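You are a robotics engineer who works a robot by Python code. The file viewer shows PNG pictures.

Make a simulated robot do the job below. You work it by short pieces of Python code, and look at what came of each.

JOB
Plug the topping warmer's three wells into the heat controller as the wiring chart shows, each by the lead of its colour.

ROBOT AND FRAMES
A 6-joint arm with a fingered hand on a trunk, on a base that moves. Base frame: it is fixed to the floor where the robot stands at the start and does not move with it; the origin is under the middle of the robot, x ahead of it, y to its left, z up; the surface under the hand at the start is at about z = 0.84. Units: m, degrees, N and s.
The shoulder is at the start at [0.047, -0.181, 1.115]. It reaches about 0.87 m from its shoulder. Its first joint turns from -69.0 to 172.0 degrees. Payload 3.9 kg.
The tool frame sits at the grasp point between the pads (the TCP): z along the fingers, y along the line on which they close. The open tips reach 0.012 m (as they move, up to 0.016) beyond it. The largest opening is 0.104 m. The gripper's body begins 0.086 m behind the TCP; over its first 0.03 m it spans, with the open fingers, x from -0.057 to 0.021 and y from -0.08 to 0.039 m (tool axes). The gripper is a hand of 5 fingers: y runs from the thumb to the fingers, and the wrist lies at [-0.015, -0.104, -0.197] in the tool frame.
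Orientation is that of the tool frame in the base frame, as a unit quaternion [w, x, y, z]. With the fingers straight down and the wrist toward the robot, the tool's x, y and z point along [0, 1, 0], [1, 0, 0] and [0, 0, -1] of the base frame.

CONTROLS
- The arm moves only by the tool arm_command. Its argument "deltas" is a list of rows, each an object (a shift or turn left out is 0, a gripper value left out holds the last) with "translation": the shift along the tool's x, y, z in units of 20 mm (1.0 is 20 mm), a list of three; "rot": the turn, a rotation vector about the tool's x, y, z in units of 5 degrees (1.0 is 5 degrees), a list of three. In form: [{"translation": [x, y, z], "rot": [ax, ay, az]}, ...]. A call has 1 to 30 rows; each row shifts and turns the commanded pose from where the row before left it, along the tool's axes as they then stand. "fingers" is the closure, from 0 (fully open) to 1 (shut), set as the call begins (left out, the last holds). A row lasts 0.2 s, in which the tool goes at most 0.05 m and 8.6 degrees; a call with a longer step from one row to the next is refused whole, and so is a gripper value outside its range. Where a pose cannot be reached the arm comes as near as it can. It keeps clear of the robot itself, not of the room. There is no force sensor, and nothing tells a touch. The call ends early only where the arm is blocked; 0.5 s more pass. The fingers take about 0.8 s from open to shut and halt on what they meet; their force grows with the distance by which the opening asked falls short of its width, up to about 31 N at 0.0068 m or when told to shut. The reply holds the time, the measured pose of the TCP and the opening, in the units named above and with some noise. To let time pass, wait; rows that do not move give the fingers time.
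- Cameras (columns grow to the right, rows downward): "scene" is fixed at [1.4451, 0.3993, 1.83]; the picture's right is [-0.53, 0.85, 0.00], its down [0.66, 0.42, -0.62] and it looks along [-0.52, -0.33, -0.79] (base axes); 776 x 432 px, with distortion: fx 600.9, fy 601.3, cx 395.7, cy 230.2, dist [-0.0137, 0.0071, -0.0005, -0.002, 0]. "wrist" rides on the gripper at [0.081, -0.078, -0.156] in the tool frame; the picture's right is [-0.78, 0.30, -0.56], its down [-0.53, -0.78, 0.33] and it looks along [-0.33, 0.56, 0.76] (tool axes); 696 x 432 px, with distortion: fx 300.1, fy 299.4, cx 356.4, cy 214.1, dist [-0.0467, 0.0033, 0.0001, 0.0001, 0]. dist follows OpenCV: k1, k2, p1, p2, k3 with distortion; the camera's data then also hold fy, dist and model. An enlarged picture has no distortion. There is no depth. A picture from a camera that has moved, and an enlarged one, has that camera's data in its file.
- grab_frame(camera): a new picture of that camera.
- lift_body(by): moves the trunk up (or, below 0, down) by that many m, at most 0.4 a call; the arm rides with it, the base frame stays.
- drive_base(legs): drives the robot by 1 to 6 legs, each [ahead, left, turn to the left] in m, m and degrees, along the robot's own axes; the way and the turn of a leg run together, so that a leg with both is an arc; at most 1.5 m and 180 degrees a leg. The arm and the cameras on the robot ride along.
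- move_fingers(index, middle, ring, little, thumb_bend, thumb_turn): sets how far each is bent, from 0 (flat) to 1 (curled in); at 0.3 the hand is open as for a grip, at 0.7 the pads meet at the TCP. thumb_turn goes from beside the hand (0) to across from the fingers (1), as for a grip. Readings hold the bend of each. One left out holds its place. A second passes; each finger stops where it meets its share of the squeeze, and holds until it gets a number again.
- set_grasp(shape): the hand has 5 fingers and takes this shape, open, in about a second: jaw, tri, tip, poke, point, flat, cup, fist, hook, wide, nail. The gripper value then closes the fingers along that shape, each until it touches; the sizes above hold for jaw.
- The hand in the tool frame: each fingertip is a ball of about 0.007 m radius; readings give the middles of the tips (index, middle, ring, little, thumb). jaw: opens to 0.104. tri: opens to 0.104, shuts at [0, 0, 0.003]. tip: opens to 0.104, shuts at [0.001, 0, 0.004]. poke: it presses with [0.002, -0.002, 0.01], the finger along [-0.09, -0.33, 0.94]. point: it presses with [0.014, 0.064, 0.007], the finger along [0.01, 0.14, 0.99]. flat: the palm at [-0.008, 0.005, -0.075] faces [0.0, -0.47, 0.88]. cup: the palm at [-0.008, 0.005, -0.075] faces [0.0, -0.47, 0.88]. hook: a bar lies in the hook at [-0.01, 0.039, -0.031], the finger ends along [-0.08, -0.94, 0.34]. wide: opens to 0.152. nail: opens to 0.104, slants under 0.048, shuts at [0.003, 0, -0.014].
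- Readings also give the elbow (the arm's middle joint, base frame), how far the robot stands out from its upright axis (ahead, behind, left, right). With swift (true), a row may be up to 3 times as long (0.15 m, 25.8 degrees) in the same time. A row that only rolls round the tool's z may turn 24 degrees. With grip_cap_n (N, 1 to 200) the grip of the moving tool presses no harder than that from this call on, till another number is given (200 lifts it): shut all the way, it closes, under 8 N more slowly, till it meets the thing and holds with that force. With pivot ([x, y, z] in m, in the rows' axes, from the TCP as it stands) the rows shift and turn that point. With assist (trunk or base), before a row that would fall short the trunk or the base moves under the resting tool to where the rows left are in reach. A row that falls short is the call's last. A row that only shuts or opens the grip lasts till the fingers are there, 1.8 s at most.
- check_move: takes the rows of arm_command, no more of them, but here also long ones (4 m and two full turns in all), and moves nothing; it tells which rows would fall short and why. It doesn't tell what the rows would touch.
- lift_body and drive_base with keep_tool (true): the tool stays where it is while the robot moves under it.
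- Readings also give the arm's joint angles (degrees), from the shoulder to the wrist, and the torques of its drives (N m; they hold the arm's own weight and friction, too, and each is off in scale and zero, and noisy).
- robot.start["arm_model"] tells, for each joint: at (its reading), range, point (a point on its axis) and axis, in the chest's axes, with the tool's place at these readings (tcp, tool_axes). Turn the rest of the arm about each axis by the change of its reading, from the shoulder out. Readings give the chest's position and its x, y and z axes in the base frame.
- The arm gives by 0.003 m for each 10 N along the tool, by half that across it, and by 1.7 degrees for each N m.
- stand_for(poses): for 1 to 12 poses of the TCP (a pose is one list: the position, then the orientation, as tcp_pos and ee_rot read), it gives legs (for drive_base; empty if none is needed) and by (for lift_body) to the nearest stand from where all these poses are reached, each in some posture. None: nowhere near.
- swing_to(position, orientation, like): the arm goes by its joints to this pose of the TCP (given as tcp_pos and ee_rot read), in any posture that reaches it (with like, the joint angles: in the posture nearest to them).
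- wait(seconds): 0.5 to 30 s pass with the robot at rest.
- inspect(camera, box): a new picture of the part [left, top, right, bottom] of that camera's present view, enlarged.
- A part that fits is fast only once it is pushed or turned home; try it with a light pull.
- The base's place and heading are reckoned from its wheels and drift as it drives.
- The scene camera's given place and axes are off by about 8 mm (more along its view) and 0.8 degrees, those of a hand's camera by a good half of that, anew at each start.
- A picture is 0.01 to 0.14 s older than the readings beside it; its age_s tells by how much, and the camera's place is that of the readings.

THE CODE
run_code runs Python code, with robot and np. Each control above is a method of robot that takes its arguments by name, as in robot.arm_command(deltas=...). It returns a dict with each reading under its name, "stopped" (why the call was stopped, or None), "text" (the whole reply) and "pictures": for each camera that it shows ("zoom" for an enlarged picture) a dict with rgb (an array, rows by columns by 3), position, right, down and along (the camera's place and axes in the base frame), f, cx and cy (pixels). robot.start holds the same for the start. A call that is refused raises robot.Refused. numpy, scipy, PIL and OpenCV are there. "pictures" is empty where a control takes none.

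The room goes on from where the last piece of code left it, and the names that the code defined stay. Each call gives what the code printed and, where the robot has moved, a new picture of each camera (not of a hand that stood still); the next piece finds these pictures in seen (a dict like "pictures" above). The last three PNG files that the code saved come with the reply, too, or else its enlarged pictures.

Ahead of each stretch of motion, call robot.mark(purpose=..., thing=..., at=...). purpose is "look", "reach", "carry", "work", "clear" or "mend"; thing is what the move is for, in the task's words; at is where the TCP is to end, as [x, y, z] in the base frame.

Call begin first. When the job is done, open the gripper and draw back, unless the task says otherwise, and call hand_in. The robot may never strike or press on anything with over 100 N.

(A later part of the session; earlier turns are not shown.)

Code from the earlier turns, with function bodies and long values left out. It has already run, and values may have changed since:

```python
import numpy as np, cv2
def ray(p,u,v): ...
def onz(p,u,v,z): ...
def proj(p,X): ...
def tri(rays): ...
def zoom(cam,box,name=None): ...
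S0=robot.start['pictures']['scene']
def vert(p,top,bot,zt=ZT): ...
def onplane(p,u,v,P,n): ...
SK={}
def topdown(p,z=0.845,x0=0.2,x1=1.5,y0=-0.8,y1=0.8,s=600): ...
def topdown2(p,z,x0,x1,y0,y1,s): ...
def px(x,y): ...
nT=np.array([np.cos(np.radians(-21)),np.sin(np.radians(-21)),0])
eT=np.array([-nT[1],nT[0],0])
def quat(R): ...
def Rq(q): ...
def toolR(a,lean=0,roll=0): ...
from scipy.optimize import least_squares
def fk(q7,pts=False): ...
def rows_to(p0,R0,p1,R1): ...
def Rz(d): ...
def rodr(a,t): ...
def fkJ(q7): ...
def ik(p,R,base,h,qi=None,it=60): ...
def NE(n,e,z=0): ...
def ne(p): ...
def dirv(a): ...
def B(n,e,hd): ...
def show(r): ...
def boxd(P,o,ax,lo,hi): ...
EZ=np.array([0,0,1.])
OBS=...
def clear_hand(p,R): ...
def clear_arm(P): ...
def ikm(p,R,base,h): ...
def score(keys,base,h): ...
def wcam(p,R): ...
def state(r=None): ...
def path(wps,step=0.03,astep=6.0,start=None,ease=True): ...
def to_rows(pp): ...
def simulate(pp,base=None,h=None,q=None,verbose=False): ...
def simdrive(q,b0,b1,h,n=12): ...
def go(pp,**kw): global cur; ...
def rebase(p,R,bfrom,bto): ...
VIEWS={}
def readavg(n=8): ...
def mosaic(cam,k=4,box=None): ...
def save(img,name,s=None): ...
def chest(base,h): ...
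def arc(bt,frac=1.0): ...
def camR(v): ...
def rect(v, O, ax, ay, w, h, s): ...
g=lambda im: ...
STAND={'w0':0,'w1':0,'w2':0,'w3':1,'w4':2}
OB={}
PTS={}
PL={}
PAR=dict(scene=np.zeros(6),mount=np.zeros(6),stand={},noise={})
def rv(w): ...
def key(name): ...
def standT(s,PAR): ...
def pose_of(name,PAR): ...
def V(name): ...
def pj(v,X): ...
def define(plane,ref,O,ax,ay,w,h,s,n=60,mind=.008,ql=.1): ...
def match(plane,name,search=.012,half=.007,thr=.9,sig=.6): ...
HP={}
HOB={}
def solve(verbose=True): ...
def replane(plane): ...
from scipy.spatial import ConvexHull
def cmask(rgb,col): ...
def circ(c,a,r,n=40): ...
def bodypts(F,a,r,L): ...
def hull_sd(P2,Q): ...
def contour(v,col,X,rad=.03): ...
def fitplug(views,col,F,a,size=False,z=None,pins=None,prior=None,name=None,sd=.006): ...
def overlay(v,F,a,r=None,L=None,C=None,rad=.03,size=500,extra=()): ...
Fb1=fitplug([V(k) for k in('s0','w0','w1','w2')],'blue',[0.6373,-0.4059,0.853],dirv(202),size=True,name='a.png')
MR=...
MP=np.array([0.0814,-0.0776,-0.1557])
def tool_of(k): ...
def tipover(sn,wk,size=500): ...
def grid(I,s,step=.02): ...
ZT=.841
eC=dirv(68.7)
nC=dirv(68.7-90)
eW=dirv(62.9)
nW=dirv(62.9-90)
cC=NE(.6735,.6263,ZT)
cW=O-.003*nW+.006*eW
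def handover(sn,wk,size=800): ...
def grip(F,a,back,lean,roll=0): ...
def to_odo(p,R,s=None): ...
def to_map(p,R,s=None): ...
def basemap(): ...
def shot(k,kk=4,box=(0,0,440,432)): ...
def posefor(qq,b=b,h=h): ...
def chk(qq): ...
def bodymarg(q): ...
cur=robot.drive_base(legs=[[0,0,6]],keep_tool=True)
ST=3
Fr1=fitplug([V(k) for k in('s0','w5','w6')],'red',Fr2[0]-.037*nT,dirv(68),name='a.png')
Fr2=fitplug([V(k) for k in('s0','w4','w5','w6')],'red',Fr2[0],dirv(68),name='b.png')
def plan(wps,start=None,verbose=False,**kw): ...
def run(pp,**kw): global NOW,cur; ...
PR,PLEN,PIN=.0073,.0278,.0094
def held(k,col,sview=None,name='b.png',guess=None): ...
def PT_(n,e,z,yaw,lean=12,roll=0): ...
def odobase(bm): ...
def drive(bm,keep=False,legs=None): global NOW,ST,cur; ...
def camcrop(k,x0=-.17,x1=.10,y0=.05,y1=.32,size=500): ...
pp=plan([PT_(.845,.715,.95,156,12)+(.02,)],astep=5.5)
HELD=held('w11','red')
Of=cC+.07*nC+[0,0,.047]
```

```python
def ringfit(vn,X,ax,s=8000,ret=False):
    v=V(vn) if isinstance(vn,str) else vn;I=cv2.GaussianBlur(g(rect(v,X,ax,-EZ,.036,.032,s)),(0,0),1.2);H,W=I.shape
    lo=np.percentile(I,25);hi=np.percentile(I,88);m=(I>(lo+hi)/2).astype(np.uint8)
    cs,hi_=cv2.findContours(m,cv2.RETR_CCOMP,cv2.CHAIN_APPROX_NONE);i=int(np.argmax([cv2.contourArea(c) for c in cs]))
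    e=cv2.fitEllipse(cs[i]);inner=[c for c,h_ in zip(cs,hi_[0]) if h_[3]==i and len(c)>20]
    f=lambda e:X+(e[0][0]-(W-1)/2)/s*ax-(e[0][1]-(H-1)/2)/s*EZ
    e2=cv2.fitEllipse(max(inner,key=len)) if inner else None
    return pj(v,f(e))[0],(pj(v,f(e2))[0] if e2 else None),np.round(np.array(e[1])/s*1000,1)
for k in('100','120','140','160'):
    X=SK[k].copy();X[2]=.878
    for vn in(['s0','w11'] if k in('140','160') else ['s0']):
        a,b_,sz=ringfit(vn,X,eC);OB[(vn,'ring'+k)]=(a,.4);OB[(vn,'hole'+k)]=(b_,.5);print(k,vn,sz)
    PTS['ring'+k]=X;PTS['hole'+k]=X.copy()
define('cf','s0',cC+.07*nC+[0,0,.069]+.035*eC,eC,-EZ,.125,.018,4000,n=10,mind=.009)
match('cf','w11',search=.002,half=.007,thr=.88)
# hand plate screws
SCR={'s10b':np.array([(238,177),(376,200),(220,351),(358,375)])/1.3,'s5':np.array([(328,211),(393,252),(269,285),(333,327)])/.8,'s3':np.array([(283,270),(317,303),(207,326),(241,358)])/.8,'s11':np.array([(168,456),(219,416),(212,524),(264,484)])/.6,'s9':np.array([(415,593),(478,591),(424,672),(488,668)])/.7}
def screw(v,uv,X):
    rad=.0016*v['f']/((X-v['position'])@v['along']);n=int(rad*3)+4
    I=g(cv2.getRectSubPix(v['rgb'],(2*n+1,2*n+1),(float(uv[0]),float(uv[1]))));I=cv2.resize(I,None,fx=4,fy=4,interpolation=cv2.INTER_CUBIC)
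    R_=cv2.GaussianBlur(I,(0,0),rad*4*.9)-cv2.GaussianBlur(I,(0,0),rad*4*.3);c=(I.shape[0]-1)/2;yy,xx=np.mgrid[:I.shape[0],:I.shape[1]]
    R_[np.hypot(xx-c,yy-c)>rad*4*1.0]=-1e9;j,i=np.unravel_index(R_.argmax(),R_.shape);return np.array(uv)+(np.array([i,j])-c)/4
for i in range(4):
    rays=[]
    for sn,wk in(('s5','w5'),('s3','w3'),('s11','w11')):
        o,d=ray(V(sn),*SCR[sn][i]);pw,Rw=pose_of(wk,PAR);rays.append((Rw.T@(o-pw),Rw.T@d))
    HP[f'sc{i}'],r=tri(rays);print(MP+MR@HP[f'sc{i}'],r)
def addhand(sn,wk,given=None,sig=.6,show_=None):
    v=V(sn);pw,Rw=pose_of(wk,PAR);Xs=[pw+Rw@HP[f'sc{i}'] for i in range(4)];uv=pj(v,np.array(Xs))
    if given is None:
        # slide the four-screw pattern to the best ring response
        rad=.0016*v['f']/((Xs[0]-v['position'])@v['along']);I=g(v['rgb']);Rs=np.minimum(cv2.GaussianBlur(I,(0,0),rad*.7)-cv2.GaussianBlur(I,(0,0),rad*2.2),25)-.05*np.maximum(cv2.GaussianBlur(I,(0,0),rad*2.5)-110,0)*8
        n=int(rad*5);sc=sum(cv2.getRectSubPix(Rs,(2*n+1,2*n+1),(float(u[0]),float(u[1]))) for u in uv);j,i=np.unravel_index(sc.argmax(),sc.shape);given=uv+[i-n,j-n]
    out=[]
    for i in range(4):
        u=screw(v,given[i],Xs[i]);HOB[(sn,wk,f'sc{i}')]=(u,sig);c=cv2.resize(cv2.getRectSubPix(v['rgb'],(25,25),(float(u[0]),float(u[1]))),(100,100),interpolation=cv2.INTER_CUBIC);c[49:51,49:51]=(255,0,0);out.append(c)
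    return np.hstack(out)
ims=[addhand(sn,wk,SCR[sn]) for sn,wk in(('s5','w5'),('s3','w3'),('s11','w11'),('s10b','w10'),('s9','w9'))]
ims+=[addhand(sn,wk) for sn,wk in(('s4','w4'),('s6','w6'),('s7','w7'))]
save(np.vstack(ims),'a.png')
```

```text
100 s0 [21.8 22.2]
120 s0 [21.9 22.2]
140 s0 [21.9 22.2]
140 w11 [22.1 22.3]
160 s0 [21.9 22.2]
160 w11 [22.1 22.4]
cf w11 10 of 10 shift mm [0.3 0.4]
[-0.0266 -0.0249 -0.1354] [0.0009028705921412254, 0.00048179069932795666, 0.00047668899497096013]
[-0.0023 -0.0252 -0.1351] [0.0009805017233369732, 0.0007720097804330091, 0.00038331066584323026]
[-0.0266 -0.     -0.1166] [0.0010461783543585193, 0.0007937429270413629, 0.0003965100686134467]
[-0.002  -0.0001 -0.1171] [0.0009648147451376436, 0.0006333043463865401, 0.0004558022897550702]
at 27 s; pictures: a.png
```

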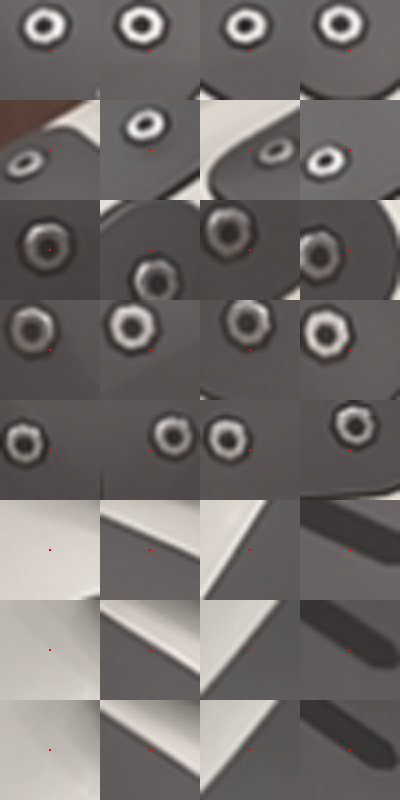

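```python
def addhand(sn,wk,search=.008,sig=.5):
    v=V(sn);pw,Rw=pose_of(wk,PAR);Xs=np.array([pw+Rw@HP[f'sc{i}'] for i in range(4)]);s=8000
    ax=Xs[1]-Xs[0]+Xs[3]-Xs[2];ax/=np.linalg.norm(ax);ay=Xs[2]-Xs[0]+Xs[3]-Xs[1];ay-=ax*(ay@ax);ay/=np.linalg.norm(ay)
    yy,xx=np.mgrid[-20:21,-20:21];r=np.hypot(xx,yy)/s;T=np.where(r<.0007,-.5,np.where(r<.0015,1,np.where(r<.002,-.6,0))).astype(np.float32);T=cv2.GaussianBlur(T,(0,0),2)
    n=int(search*s);Cs=[cv2.matchTemplate(g(rect(v,X,ax,ay,(2*n+41.1)/s,(2*n+41.1)/s,s)),T,cv2.TM_CCOEFF_NORMED) for X in Xs]
    tot=sum(cv2.dilate(C,np.ones((9,9))) for C in Cs);j0,i0=np.unravel_index(cv2.GaussianBlur(tot,(0,0),2).argmax(),tot.shape);out=[]
    for k,(X,C) in enumerate(zip(Xs,Cs)):
        M=C.copy();yy,xx=np.mgrid[:M.shape[0],:M.shape[1]];M[np.hypot(xx-i0,yy-j0)>9]=-1;j,i=np.unravel_index(M.argmax(),M.shape)
        HOB.pop((sn,wk,f'sc{k}'),None)
        if C[j,i]<.6 or not(0<i<2*n and 0<j<2*n): out.append(np.zeros((100,100,3),np.uint8));continue
        dx=.5*(C[j,i-1]-C[j,i+1])/(C[j,i-1]-2*C[j,i]+C[j,i+1]);dy=.5*(C[j-1,i]-C[j+1,i])/(C[j-1,i]-2*C[j,i]+C[j+1,i])
        u=pj(v,X+(i+dx-n)/s*ax+(j+dy-n)/s*ay)[0];HOB[(sn,wk,f'sc{k}')]=(u,sig)
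        c=cv2.resize(cv2.getRectSubPix(v['rgb'],(25,25),(float(u[0]),float(u[1]))),(100,100),interpolation=cv2.INTER_CUBIC);c[49:51,49:51]=(255,0,0);out.append(c)
    return np.hstack(out)
ims=[addhand(sn,wk) for sn,wk in(('s5','w5'),('s3','w3'),('s11','w11'),('s10b','w10'),('s9','w9'),('s4','w4'),('s6','w6'),('s7','w7'))]
save(np.hstack([np.vstack(ims[:4]),np.vstack(ims[4:])]),'a.png')
_=solve()
for k in('140','160'):print(k,ne(PTS['ring'+k]),ne(PTS['hole'+k]))
print(np.array([ne(PTS[n]) for n in PL['cf']['names']]))
```

```text
cost 51.7 {'s0': (97, np.float64(0.1), np.float64(1.4)), 'w0': (25, np.float64(0.09), np.float64(0.4)), 'w1': (44, np.float64(0.08), np.float64(0.5)), 'w11': (30, np.float64(0.07), np.float64(1.4)), 'w2': (33, np.float64(0.11), np.float64(6.4)), 'w3': (6, np.float64(0.19), np.float64(0.3)), 'w4': (7, np.float64(0.14), np.float64(0.5)), 'w4b': (17, np.float64(0.12), np.float64(0.4)), 'w5b': (30, np.float64(0.14), np.float64(0.6)), 'w6b': (30, np.float64(0.11), np.float64(0.7)), 'w7b': (20, np.float64(0.13), np.float64(1.0)), 'hand': [('s5', 'sc0', [-0.1, 0.1]), ('s5', 'sc1', [-0.1, 0.0]), ('s5', 'sc2', [-0.0, -0.0]), ('s5', 'sc3', [-0.1, -0.1]), ('s3', 'sc0', [0.1, 0.1]), ('s3', 'sc1', [0.0, 0.0]), ('s3', 'sc3', [-0.1, -0.0]), ('s11', 'sc0', [0.1, -0.2]), ('s11', 'sc1', [0.1, -0.0]), ('s11', 'sc2', [-0.1, 0.1]), ('s11', 'sc3', [-0.1, 0.1]), ('s10b', 'sc0', [-0.3, 0.1]), ('s10b', 'sc1', [-0.0, -0.3]), ('s10b', 'sc2', [0.0, 0.3]), ('s10b', 'sc3', [0.4, -0.1]), ('s9', 'sc0', [0.1, 0.1]), ('s9', 'sc1', [0.0, 0.1]), ('s9', 'sc2', [-0.0, -0.2]), ('s9', 'sc3', [-0.1, -0.0]), ('s4', 'sc0', [0.1, 0.0]), ('s4', 'sc1', [0.1, 0.0]), ('s4', 'sc2', [0.1, -0.0]), ('s4', 'sc3', [0.0, -0.1]), ('s6', 'sc0', [-0.0, -0.1]), ('s6', 'sc1', [-0.0, 0.0]), ('s6', 'sc2',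 [0.0, -0.1]), ('s6', 'sc3', [-0.1, 0.1]), ('s7', 'sc0', [0.0, -0.0]), ('s7', 'sc1', [-0.0, 0.1]), ('s7', 'sc2', [0.1, 0.0]), ('s7', 'sc3', [-0.0, 0.1])]}
scene [  4.98   2.62 -14.89   0.29   0.16  -0.76] mount [-1.63 -0.44  2.26 -0.22 -0.15  0.51]
stands {2: [-4.34, -5.79, -0.06, 0.02, 0.01, -0.25], 3: [-3.06, -5.16, 0.13, 0.02, 0.0, -0.2], 4: [-1.39, -9.08, -0.15, -0.01, 0.02, 0.06]}
noise {'w6': [-0.75, 0.16, 0.19, -0.01, -0.06, -0.03], 'w7': [0.84, -0.25, -0.3, -0.01, 0.02, 0.08], 'w8': [0.0, 0.0, -0.0, -0.0, 0.0, -0.0], 'w9': [-0.04, -0.1, -0.09, 0.02, -0.01, -0.01]}
ctrl top z 0.9323228147321178
140 [0.7455 0.6496 0.8768] [0.7461 0.6495 0.8767]
160 [0.7458 0.6998 0.8767] [0.7465 0.6996 0.8767]
[[0.746  0.7127 0.904 ]
 [0.746  0.7197 0.9135]
 [0.7455 0.6438 0.904 ]
 [0.7458 0.687  0.904 ]
 [0.7457 0.6693 0.9085]
 [0.7458 0.6955 0.9125]
 [0.7458 0.6818 0.9118]
 [0.7451 0.6126 0.9038]
 [0.7453 0.6296 0.9042]
 [0.7452 0.6193 0.9136]]
at 27 s; pictures: a.png
```

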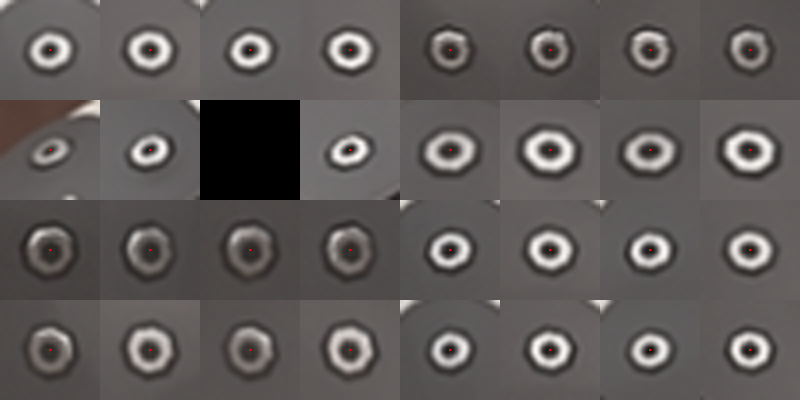

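```python
from scipy.ndimage import map_coordinates
DIM=dict(r=.0075,L=.0278,ch=.0004,N=12)
def frame(a):
    u=np.cross(a,[0,0,1.]);u/=np.linalg.norm(u);return u,np.cross(a,u)
def prism(F,a,roll,r,L,ch,N=12):
    u,w=frame(a);t=roll+np.arange(N)*2*np.pi/N;D=np.cos(t)[:,None]*u+np.sin(t)[:,None]*w
    return np.vstack([F+D*(r-ch),F-a*ch+D*r,F-a*(L-ch)+D*r,F-a*L+D*(r-ch)])
def chroma(rgb,col):
    I=rgb.astype(np.float32);r,g_,b=I[...,0],I[...,1],I[...,2]
    return {'red':r-(g_+b)/2,'yellow':(r+g_)/2-b,'blue':b-(r+g_)/2}[col]
def edgepts(v,col,P3,rng,cache={}):
    P=pj(v,P3);Hh=P[ConvexHull(P).vertices];c=Hh.mean(0);x0,y0=np.maximum(Hh.min(0).astype(int)-30,0);x1,y1=Hh.max(0).astype(int)+30
    C=cv2.GaussianBlur(chroma(v['rgb'][y0:y1,x0:x1],col),(0,0),.8);ts=np.arange(-rng-3,rng+3.01,.25);out=[]
    ins=np.percentile(C,90)
    for A,B_ in zip(Hh,np.roll(Hh,-1,0)):
        l=np.linalg.norm(B_-A)
        if l<1.5:continue
        n=np.array([(B_-A)[1],-(B_-A)[0]])/l;n*=np.sign(n@(A-c))
        for s in (np.arange(int(l/2)+1)+.5)/(int(l/2)+1):
            p=A+(B_-A)*s;Q=p+ts[:,None]*n-[x0,y0];pr=map_coordinates(C,[Q[:,1],Q[:,0]],order=1,mode='nearest');d=-(pr[4:]-pr[:-4]);tt=ts[2:-2];ok=np.abs(tt)<=rng
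            i=np.argmax(np.where(ok,d,-1e9))
            if pr[:4].mean()<.35*ins or pr[-4:].mean()>.3*ins or d[i]<.06*ins or not(ok[i-1] and ok[i+1]):continue
            w=np.maximum(d-.4*d[i],0)*(np.abs(tt-tt[i])<3);out.append(p+n*(w@tt)/w.sum())
    return np.array(out).reshape(-1,2)
def fit12(views,col,F,a,size=False,name=None,rolls=(0,.13,.26,.39),quiet=False,extra=None,sd=.01):
    F=np.array(F,float);best=None
    def un(x): return x[:3],np.array([np.cos(x[3])*np.cos(x[4]),np.sin(x[3])*np.cos(x[4]),np.sin(x[4])]),x[5],x[6],x[7],x[8]
    for ro in rolls:
        x=np.r_[F,np.arctan2(a[1],a[0]),np.arcsin(a[2]),ro,DIM['r'],DIM['L'],DIM['ch']]
        for rng,c in((7,2.),(4,1.),(3,.5)):
            E=[edgepts(v,col,prism(*un(x),DIM['N']),rng) for v in views]
            def res(x):
                P3=prism(*un(x),DIM['N']);out=[]
                for i,(v,e) in enumerate(zip(views,E)):
                    if len(e)==0:continue
                    off=x[9+2*i:11+2*i];e=hull_sd(pj(v,P3)+off,e);out.append(np.sign(e)*np.sqrt(c*c*np.log1p((e/c)**2))/.6)
                out.append(x[9:]/.35);out.append((x[:3]-F)/sd);out.append((x[6:9]-[DIM['r'],DIM['L'],DIM['ch']])/(.001 if size else 1e-6))
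                if extra: out.append(extra(*un(x)[:2]))
                return np.concatenate(out)
            if len(x)==9:x=np.r_[x,np.zeros(2*len(views))]
            sol=least_squares(res,x,x_scale=[.001]*3+[.03,.03,.1,.001,.001,.001]+[1]*(2*len(views)),max_nfev=25);x=sol.x
        sc=sol.cost/sum(map(len,E))
        if best is None or sc<best[0]:best=(sc,x,E)
    sc,x,E=best;F_,a_,ro,r,L,ch=un(x)
    if not quiet:print(col,'front ne',ne(F_),'yaw %.1f pitch %.1f roll %.0f r %.5f L %.5f ch %.5f cost %.3f'%(np.degrees(x[3]),np.degrees(x[4]),np.degrees(ro)%30,r,L,ch,sc),[len(e) for e in E],np.round(x[9:],1))
    if name:
        ims=[]
        for v,e in zip(views,E):
            X=F_-a_*.008;c=pj(v,X)[0];s=300/(.026*v['f']/((X-v['position'])@v['along']));M=np.array([[s,0,300-s*c[0]],[0,s,300-s*c[1]]]);I=cv2.warpAffine(v['rgb'],M,(600,600),flags=cv2.INTER_CUBIC)
            T=lambda P:np.round((P@M[:,:2].T+M[:,2])*16).astype(np.int32)
            for P in(prism(F_,a_,ro,r,L,ch,DIM['N']),np.vstack([circ(F_,a_,.0025),circ(F_+a_*(PIN-.0015),a_,.0025),circ(F_+a_*PIN,a_,.0014)])):
                P=pj(v,P);cv2.polylines(I,[T(P[ConvexHull(P).vertices])],True,(0,255,0),1,cv2.LINE_AA,4)
            for q_ in T(e)//16: cv2.circle(I,(int(q_[0]),int(q_[1])),1,(0,255,255),-1)
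            ims.append(I)
        save(np.hstack(ims),name)
    return F_,a_
f=fitplug([V(k) for k in('s0','w4','w7')],'red',Fr2[0],dirv(68))
for N in(12,14,16):
    DIM['N']=N;print(N);fit12([V(k) for k in('s0','w4','w7')],'red',*f,size=True,name='a.png' if N==12 else None)
DIM['N']=12
f=fitplug([V(k) for k in('s0','w0','w1','w2')],'blue',*Fb1);Fb1=fit12([V(k) for k in('s0','w0','w1','w2')],'blue',*f,size=True)
f=fitplug([V(k) for k in('s0','w5','w7')],'red',Fr1[0],dirv(68));fit12([V(k) for k in('s0','w5','w7')],'red',*f,size=True)
```

```text
red front [0.8023 0.5297 0.8447] ne [0.5591 0.782  0.8447] yaw 68.6 pitch 1.0 r 0.0073 L 0.0278
12
red front ne [0.5593 0.7823 0.8446] yaw 68.0 pitch -0.2 roll 16 r 0.00740 L 0.02791 ch 0.00022 cost 0.084 [136, 199, 317] [-0.4  0.2 -0.2 -0.1  0.   0.1]
14
red front ne [0.5593 0.7823 0.8445] yaw 68.0 pitch -0.1 roll 22 r 0.00735 L 0.02786 ch 0.00011 cost 0.080 [136, 198, 316] [-0.2  0.  -0.1 -0.4 -0.   0.2]
16
red front ne [0.5593 0.7823 0.8445] yaw 68.0 pitch -0.1 roll 20 r 0.00732 L 0.02785 ch 0.00007 cost 0.093 [135, 200, 313] [-0.2 -0.  -0.1 -0.3  0.   0.1]
blue front [ 0.6414 -0.4057  0.8454] ne [ 0.7442 -0.1489  0.8454] yaw -159.1 pitch 1.1 r 0.0073 L 0.0278
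blue front ne [ 0.7443 -0.1493  0.845 ] yaw -158.7 pitch 0.6 roll 1 r 0.00722 L 0.02770 ch -0.00000 cost 0.068 [87, 122, 101, 101] [ 0.  -0.1  0.   0.3 -0.1 -0.  -0.5 -0.2]
red front [0.7673 0.5438 0.8451] ne [0.5214 0.7827 0.8451] yaw 68.1 pitch 2.0 r 0.0073 L 0.0278
red front ne [0.5215 0.7831 0.8448] yaw 68.0 pitch 0.3 roll 14 r 0.00738 L 0.02802 ch 0.00038 cost 0.131 [134, 230, 335] [-0.4  0.3 -1.   0.   0.6 -0. ]
at 27 s; pictures: a.png
```

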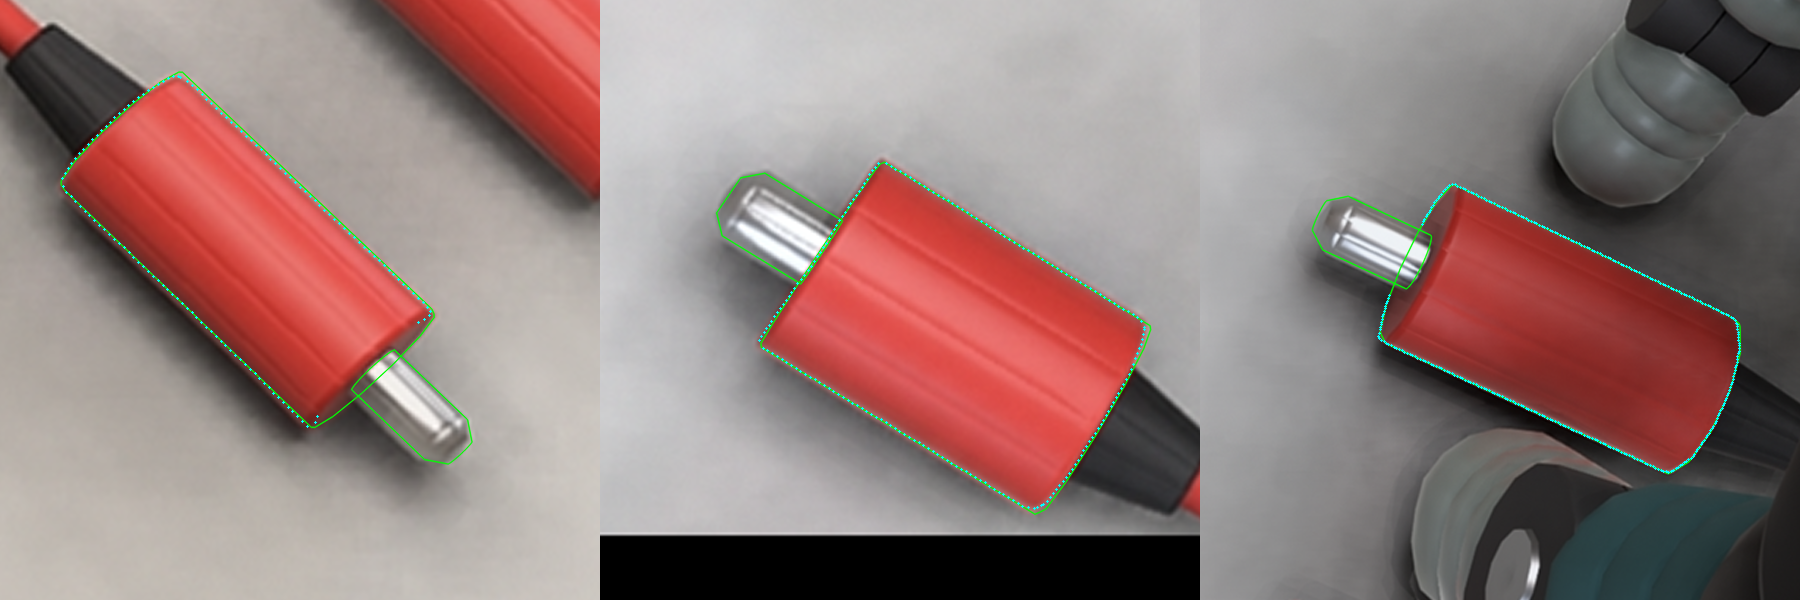

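```python
DIM.update(r=.0074,L=.0279,ch=.00025,N=12)
def intool(k,F,a):
    p,R=tool_of(k);Ft,at=R.T@(F-p),R.T@a;T=np.array(VIEWS[k]['reading']['fingertips'])
    print('  ',k,'in tool: pin tip',(Ft+PIN*at)*1000,'centre',(Ft-.014*at)*1000,'lean %.1f yaw %.1f'%(np.degrees(np.arctan2(at[2],at[0])),np.degrees(np.arcsin(at[1]))),'tips mid',(T[0]+T[4])*500);return Ft,at
def held(k,col,sview=None,name='b.png',guess=None,pre=True):
    p,R=tool_of(k);Ft,at=guess or HELD;f=(p+R@Ft,R@at)
    if pre:f=fitplug([V(k)],col,*f,sd=.003)
    F,a=fit12([V(k)]+([V(sview)] if sview else []),col,*f,name=name);return intool(k,F,a)
shot('w11b',6,(300,225,400,330))
for k in('w7','w8','w9','w10b','w11','w11b'):H_=held(k,'red',name='b.png' if k=='w11b' else None)
H2=held('w10b','red','s10b',name='a.png')
p,R=tool_of('w10b');print('pin tip in s10b predicted',pj(V('s10b'),p+R@(H2[0]+PIN*H2[1]))*1.3)
```

```text
red front [0.8016 0.531  0.8471] ne [0.5581 0.783  0.8471] yaw 66.7 pitch -3.0 r 0.0073 L 0.0278
red front ne [0.5592 0.7824 0.8449] yaw 68.1 pitch 0.2 roll 16 r 0.00740 L 0.02790 ch 0.00025 cost 0.062 [319] [-0. -0.]
   w7 in tool: pin tip [22.4195 -1.6826 12.031 ] centre [-0.4764 -1.723   7.2   ] lean 11.9 yaw 0.1 tips mid [ 0.15 -1.6   3.5 ]
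red front [0.8007 0.5322 0.8461] ne [0.5568 0.7838 0.8461] yaw 69.9 pitch -2.3 r 0.0073 L 0.0278
red front ne [0.5575 0.7835 0.8445] yaw 70.7 pitch -0.6 roll 16 r 0.00740 L 0.02790 ch 0.00025 cost 0.147 [263] [-0. -0.]
   w8 in tool: pin tip [23.1656 -3.3712 12.2856] centre [ 0.362  -2.4062  7.1258] lean 12.7 yaw -2.4 tips mid [ 0.8  -2.55  4.15]
red front [0.9691 0.5184 0.9174] ne [0.7189 0.8312 0.9174] yaw 115.3 pitch 2.8 r 0.0073 L 0.0278
red front ne [0.7191 0.8312 0.9166] yaw 116.4 pitch 3.7 roll 23 r 0.00740 L 0.02790 ch 0.00025 cost 0.187 [244] [ 0. -0.]
   w9 in tool: pin tip [23.3662  0.6457 12.9096] centre [ 0.322  -1.5491  9.4877] lean 8.4 yaw 5.4 tips mid [ 1.5 -1.7  4.9]
red front [1.0525 0.4003 0.9195] ne [0.8391 0.7509 0.9195] yaw 106.0 pitch 5.4 r 0.0073 L 0.0278
red front ne [0.8395 0.7508 0.9188] yaw 107.4 pitch 7.4 roll 17 r 0.00740 L 0.02790 ch 0.00025 cost 0.157 [236] [ 0. -0.]
   w10b in tool: pin tip [23.5229 -2.0427 11.5428] centre [ 0.1908 -1.7359  9.7884] lean 4.3 yaw -0.8 tips mid [ 1.95 -2.85  3.4 ]
red front [1.0364 0.3725 0.9425] ne [0.8341 0.7191 0.9425] yaw 154.0 pitch 4.1 r 0.0073 L 0.0278
red front ne [0.8344 0.7192 0.9421] yaw 155.3 pitch 6.4 roll 25 r 0.00740 L 0.02790 ch 0.00025 cost 0.139 [193] [-0. -0.]
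   w11 in tool: pin tip [24.0331 -1.5464 12.332 ] centre [ 0.7439 -2.0796 10.1217] lean 5.4 yaw 1.3 tips mid [ 1.6  -2.35  4.1 ]
red front [1.0372 0.3725 0.9429] ne [0.8348 0.7194 0.9429] yaw 154.6 pitch 4.3 r 0.0073 L 0.0278
red front ne [0.8351 0.7196 0.9423] yaw 155.7 pitch 6.2 roll 26 r 0.00740 L 0.02790 ch 0.00025 cost 0.136 [225] [-0. -0.]
   w11b in tool: pin tip [24.0862 -1.5432 12.3055] centre [ 0.8086 -2.1253  9.9872] lean 5.7 yaw 1.4 tips mid [ 1.6  -2.35  4.1 ]
red front [1.0525 0.4003 0.9195] ne [0.8391 0.7509 0.9195] yaw 106.0 pitch 5.4 r 0.0073 L 0.0278
red front ne [0.8395 0.7508 0.9188] yaw 107.4 pitch 7.4 roll 17 r 0.00740 L 0.02790 ch 0.00025 cost 0.157 [235, 0] [ 0. -0.  0.  0.]
   w10b in tool: pin tip [23.5232 -2.044  11.5401] centre [ 0.1909 -1.7366  9.7879] lean 4.3 yaw -0.8 tips mid [ 1.95 -2.85  3.4 ]
pin tip in s10b predicted [[513.9316 684.3194]]
at 27 s; pictures: b.png, a.png
```

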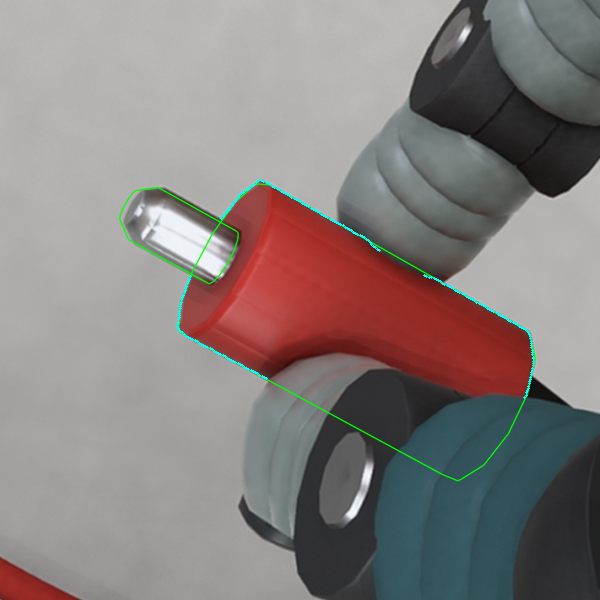

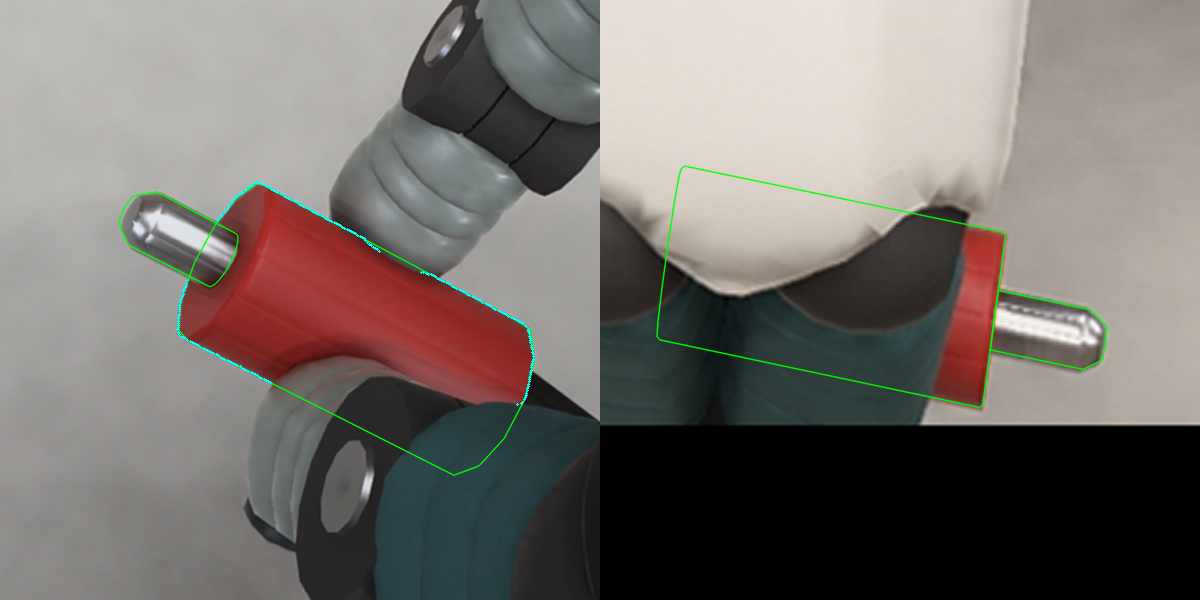

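```python
def regauge():
    global nC,eC,cC,cW,ZT
    P=np.array([PTS[n] for n in PL['cf']['names']]+[PTS['ring140'],PTS['ring160']]);k=np.polyfit(P@eT,P@nT,1)[0]
    eC=dirv(69-np.degrees(k)*.5-.15);nC=np.cross(eC,EZ);vs=V('s0');h=(PTS['hole140']+PTS['hole160'])/2
    for k in('100','120','140','160'): SK[k]=onplane(vs,*OB[('s0','ring'+k)][0],h-.00065*nC,nC)
    old=cC.copy();ZT=h[2]-.0392;cC=(SK['120']+SK['140'])/2-.0705*nC;cC[2]=ZT;cW=cW+(cC-old)
    OBS.update(table=(NE(0,0,0),[nT,eT,EZ],[.484,-.28,0],[1.08,.87,ZT]),warmer=(cW,[nW,eW,EZ],[-.069,-.194,0],[.069,.194,.093]),lids=(cW,[nW,eW,EZ],[-.055,-.18,0],[.055,.18,.102]),
     knobs=(cW,[nW,eW,EZ],[-.013,-.138,0],[.013,.138,.124]),ctrl=(cC,[nC,eC,EZ],[-.07,-.11,0],[.07,.11,.095]))
    print({k:ne(SK[k]) for k in('100','120','140','160')})
regauge()
def plugpose(tip,a,roll=0,H=None):
    Ft,at=H or HELD;a=np.array(a,float);a/=np.linalg.norm(a)
    yt=np.array([0,1.,0])-at*at[1];yt/=np.linalg.norm(yt);Bt=np.stack([at,yt,np.cross(at,yt)],1)
    R=toolR(a,0,roll)@Bt.T;return np.array(tip)-R@(Ft+PIN*at),R
def boxover(vn,name,s=.4):
    v=V(vn);I=v['rgb'].copy()
    for k in('warmer','ctrl'):
        o,ax,lo,hi=OBS[k];C=np.array([[x,y,z] for x in(lo[0],hi[0]) for y in(lo[1],hi[1]) for z in(lo[2],hi[2])]);P=o+C@np.array(ax)
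        for i in range(8):
            for j in range(i):
                if (C[i]!=C[j]).sum()==1:
                    L=np.linspace(P[i],P[j],40);L=L[(L-v['position'])@v['along']>.03]
                    if len(L)>1:cv2.polylines(I,[pj(v,L).astype(np.int32)],False,(0,255,0),2)
    save(I,name,s)
boxover('w11','a.png')
HELD=H_;NOW=tool_of('w11')
T=plugpose(SK['140']+.010*nC,-nC,0)
pp=plan([(T[0]+.012*nC+.022*eC+[0,0,.045],T[1],.022),(T[0]+.002*nC+.004*eC+[0,0,.015],T[1],.016),T+(.010,)],verbose=True)
print(clear_hand(*plugpose(SK['140']-PIN*nC,-nC,0)))
```

```text
{'100': array([0.7449, 0.5496, 0.8771]), '120': array([0.7452, 0.5996, 0.877 ]), '140': array([0.7455, 0.6497, 0.8769]), '160': array([0.7458, 0.6998, 0.8767])}
0 [0.851 0.72  0.95 ] [ 51.  41.  60.  61. -91. -32.] 0.0 (0.086, 'ctrl') (0.0533, 'warmer', 11)
1 [0.83  0.706 0.948] [ 41.  45.  74.  66. -89. -26.] 0.0 (0.09, 'ctrl') (0.0392, 'warmer', 11)
2 [0.813 0.693 0.944] [ 34.  48.  83.  69. -86. -23.] 0.0001 (0.109, 'ctrl') (0.0313, 'warmer', 11)
3 [0.8   0.681 0.938] [ 27.  51.  89.  72. -83. -21.] 0.0 (0.093, 'sign') (0.0307, 'warmer', 11)
4 [0.792 0.672 0.93 ] [ 22.  54.  93.  74. -79. -20.] 0.0 (0.074, 'sign') (0.0329, 'warmer', 11)
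5 [0.786 0.663 0.918] [ 18.  56.  95.  75. -75. -19.] 0.0 (0.06, 'sign') (0.0312, 'warmer', 7)
6 [0.783 0.657 0.905] [ 15.  57.  96.  76. -73. -19.] 0.0 (0.051, 'sign') (0.0182, 'warmer', 9)
7 [0.782 0.653 0.895] [ 13.  58.  96.  76. -71. -20.] 0.0 (0.046, 'sign') (0.0113, 'warmer', 9)
8 [0.781 0.652 0.887] [ 12.  57.  96.  76. -70. -20.] 0.0001 (0.042, 'sign') (0.0094, 'warmer', 9)
rows 8 err,marg,arm,hand,dq [np.float64(0.0001), 24, (0.042, 'sign', 8), (0.0094, 'warmer', 9, 8), 13] end q [ 12.  57.  96.  76. -70. -20.]
check: every row is in reach
[(0.0047, 'ctrl', 0), (0.0244, 'warmer', 9)]
at 27 s; pictures: scene, wrist, a.png
```

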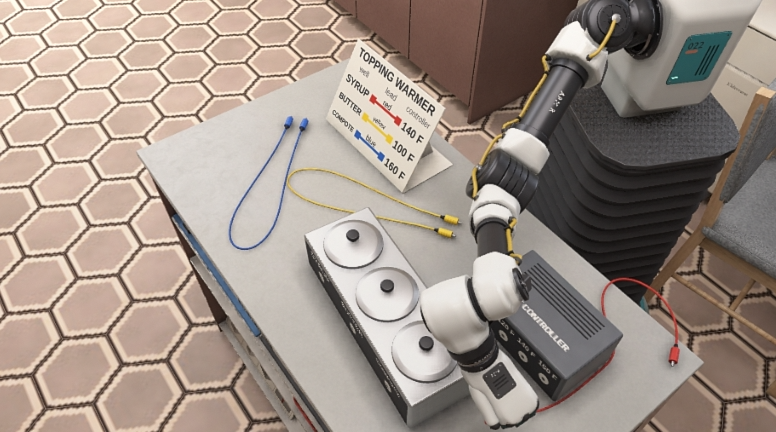

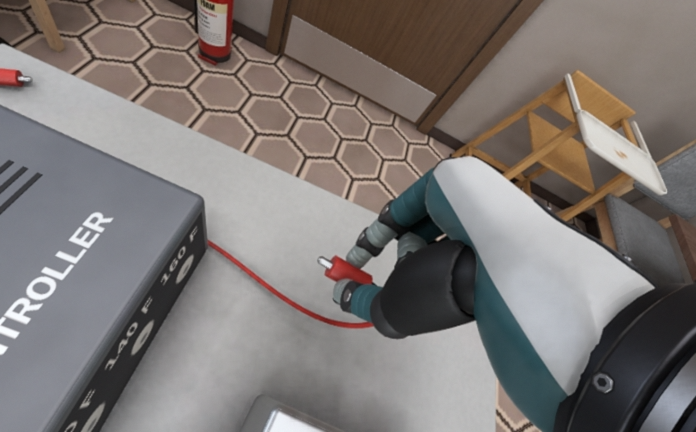

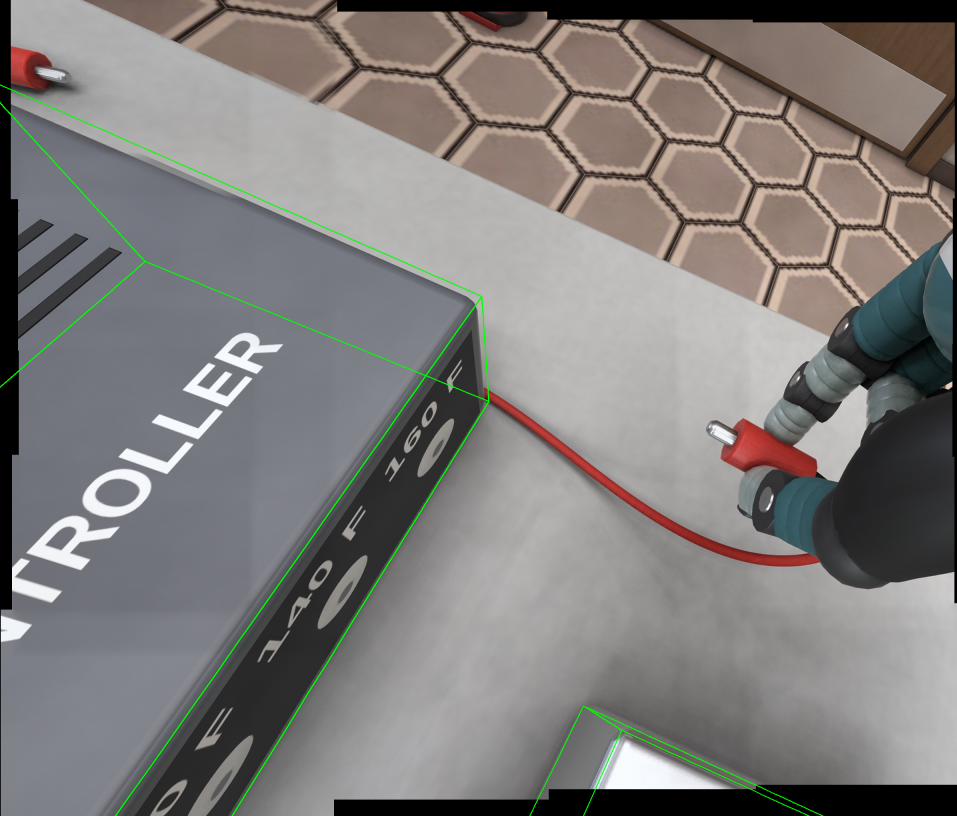

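```python
def good():
    cnt={}
    for (v,pn) in OB: cnt.setdefault(pn,set()).add('s' if v[0]=='s' else key(v))
    return cnt
def locate(verbose=True,s=None):
    s=ST if s is None else s;keys=sorted(k for k in STAND if STAND[k]==s);d=np.radians
    per={}
    for (v,pn),(uv,sg) in OB.items():
        if v[0]=='w' and key(v) in keys: per.setdefault(v,[]).append((PTS[pn],uv,sg))
    per={v:[np.array([a[i] for a in L]) for i in range(3)] for v,L in per.items()}
    hb=[(k,val) for k,val in HOB.items() if k[1] in keys];prev=PAR['stand'].get(s-1,np.zeros(6))*[1,1,0,0,0,1]
    def mk(x):
        P=dict(PAR);P['stand']=dict(PAR['stand']);P['noise']=dict(PAR['noise']);P['stand'][s]=x[:6].copy()
        for i,k in enumerate(keys):P['noise'][k]=x[6+6*i:12+6*i].copy()
        return P
    def res(x,det=False):
        P=mk(x);out=[(x[:6]-prev)/np.r_[.01,.01,.0005,d(.05),d(.05),d(.7)],x[6:]/np.tile(np.r_[[.0007]*3,[d(.12)]*3],len(keys))];info={}
        for n,(X,uv,sg) in per.items():
            p,R=pose_of(n,P);Q=(X-p)@R;v=VIEWS[n];e=np.stack([v['cx']+v['f']*Q[:,0]/Q[:,2],v['cy']+v['f']*Q[:,1]/Q[:,2]],1)-uv;e2=e/sg[:,None];m=np.linalg.norm(e2,axis=1,keepdims=True)
            out.append((e2/(1+(m/2)**2)**.25).ravel());info[n]=(len(X),round(float(np.median(np.linalg.norm(e,axis=1))),2))
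        for (sn,wk,pn),(uv,sg) in hb:
            pw,Rw=pose_of(wk,P);p,R=pose_of(sn,P);Q=(pw+Rw@HP[pn]-p)@R;v=VIEWS[sn];e=np.array([v['cx']+v['f']*Q[0]/Q[2],v['cy']+v['f']*Q[1]/Q[2]])-uv
            out.append(e/sg/(1+(np.linalg.norm(e/sg)/2)**2)**.25);info.setdefault(sn,[]).append(round(float(np.linalg.norm(e)),1))
        return info if det else np.concatenate(out)
    x=np.concatenate([PAR['stand'][s]]+[PAR['noise'].get(k,np.zeros(6)) for k in keys]);x=least_squares(res,x,x_scale=.001).x;PAR.update(mk(x))
    if verbose:
        f=lambda a:np.r_[a[:3]*1000,np.degrees(a[3:])].round(2).tolist()
        print(dict(list(res(x,True).items())[-5:]),'stand',f(x[:6]),'noise',f(PAR['noise'][max(keys,key=lambda k:int(k[1:]))]))
def handshot(sn,wk,search=.006):
    pw,Rw=pose_of(wk,PAR);Sf=dict(S0);p,R=pose_of('s0',PAR);Sf.update(position=p,right=R[:,0],down=R[:,1],along=R[:,2]);c=proj(Sf,pw+Rw@HP['sc2'])
    l=int(np.clip(c[0]-62,0,776-129));t=int(np.clip(c[1]-45,0,432-115))
    VIEWS[sn]=mosaic('scene',6,(l,t,l+129,t+115));addhand(sn,wk,search)
def report(F,a,sock,n):
    e=np.cross(EZ,n);d=(F+PIN*a-sock)*1000
    print('PIN TIP vs socket: out %.2f side %.2f up %.2f mm; yaw %.1f pitch %.1f'%(d@n,d@e,d[2],np.degrees(np.arctan2(np.cross(-n,a)[2],-n@a)),np.degrees(np.arcsin(a[2]))))
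run(pp)
shot('w12',5,(0,100,420,432));shot('w12b',6,(300,225,400,330));match('ct','w12',search=.004,half=.006,thr=.9);handshot('s12','w12');locate()
HELD=held('w12b','red');p,R=tool_of('w12');report(p+R@HELD[0],R@HELD[1],SK['140'],nC);print('tool vs commanded',(p-NOW[0])*1000)
save(VIEWS['w12'],'a.png',.4)
```

```text
{'stopped': None, 'time_s': 29.0, 'tcp_pos': [0.9625, 0.3368, 0.8881], 'ee_rot': [-0.048, 0.172, 0.984, 0.009], 'opening': 0.0053, 'bend': [0.67, 1.0, 1.0, 1.0, 0.67, 1.0], 'joint angles': [11.2, 58.4, 0.0, 97.9, 76.2, -69.1, -18.6], 'robot x, y, heading': [0.3206, 0.328, 43.9], 'chest position': [0.3128, 0.3114, 1.2207]}
tips [[0.0009, 0.0092, 0.0036], [-0.0091, -0.0018, -0.0589], [-0.0255, -0.0051, -0.0662], [-0.0375, -0.0063, -0.0712], [0.0016, -0.0138, 0.0046]]
torques [7.86, 15.9, -0.14, 4.03, -0.53, 0.45, -0.04]
miss mm [-1.266  -0.7741  1.1253] [ 0.0224 -0.0906  0.1777]
ct w12 29 of 29 shift mm [-1.8  1.7]
{'w11': (30, 0.06), 'w12': (29, 0.56), 's11': [0.2, 0.1, 0.1, 0.1], 's10b': [0.2, 0.2, 0.2, 0.2], 's12': [0.2, 0.1, 0.1, 0.0]} stand [-1.94, -8.19, -0.09, 0.0, 0.02, -0.13] noise [-0.55, -1.21, -0.11, -0.03, 0.11, 0.12]
red front [0.9481 0.3337 0.8761] ne [0.7655 0.6512 0.8761] yaw 152.3 pitch -13.8 r 0.0073 L 0.0278
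red front ne [0.7663 0.6522 0.8739] yaw 152.5 pitch -14.0 roll 5 r 0.00740 L 0.02790 ch 0.00025 cost 0.206 [162] [ 0. -0.]
   w12b in tool: pin tip [20.2145  1.4616 19.2082] centre [-1.6491 -1.4249 11.3845] lean 19.7 yaw 7.1 tips mid [ 1.25 -2.3   4.1 ]
PIN TIP vs socket: out 11.59 side 3.57 up -5.47 mm; yaw -6.1 pitch -14.0
tool vs commanded [-1.2858  0.9242  1.8184]
at 29 s; pictures: scene, wrist, b.png, a.png
```

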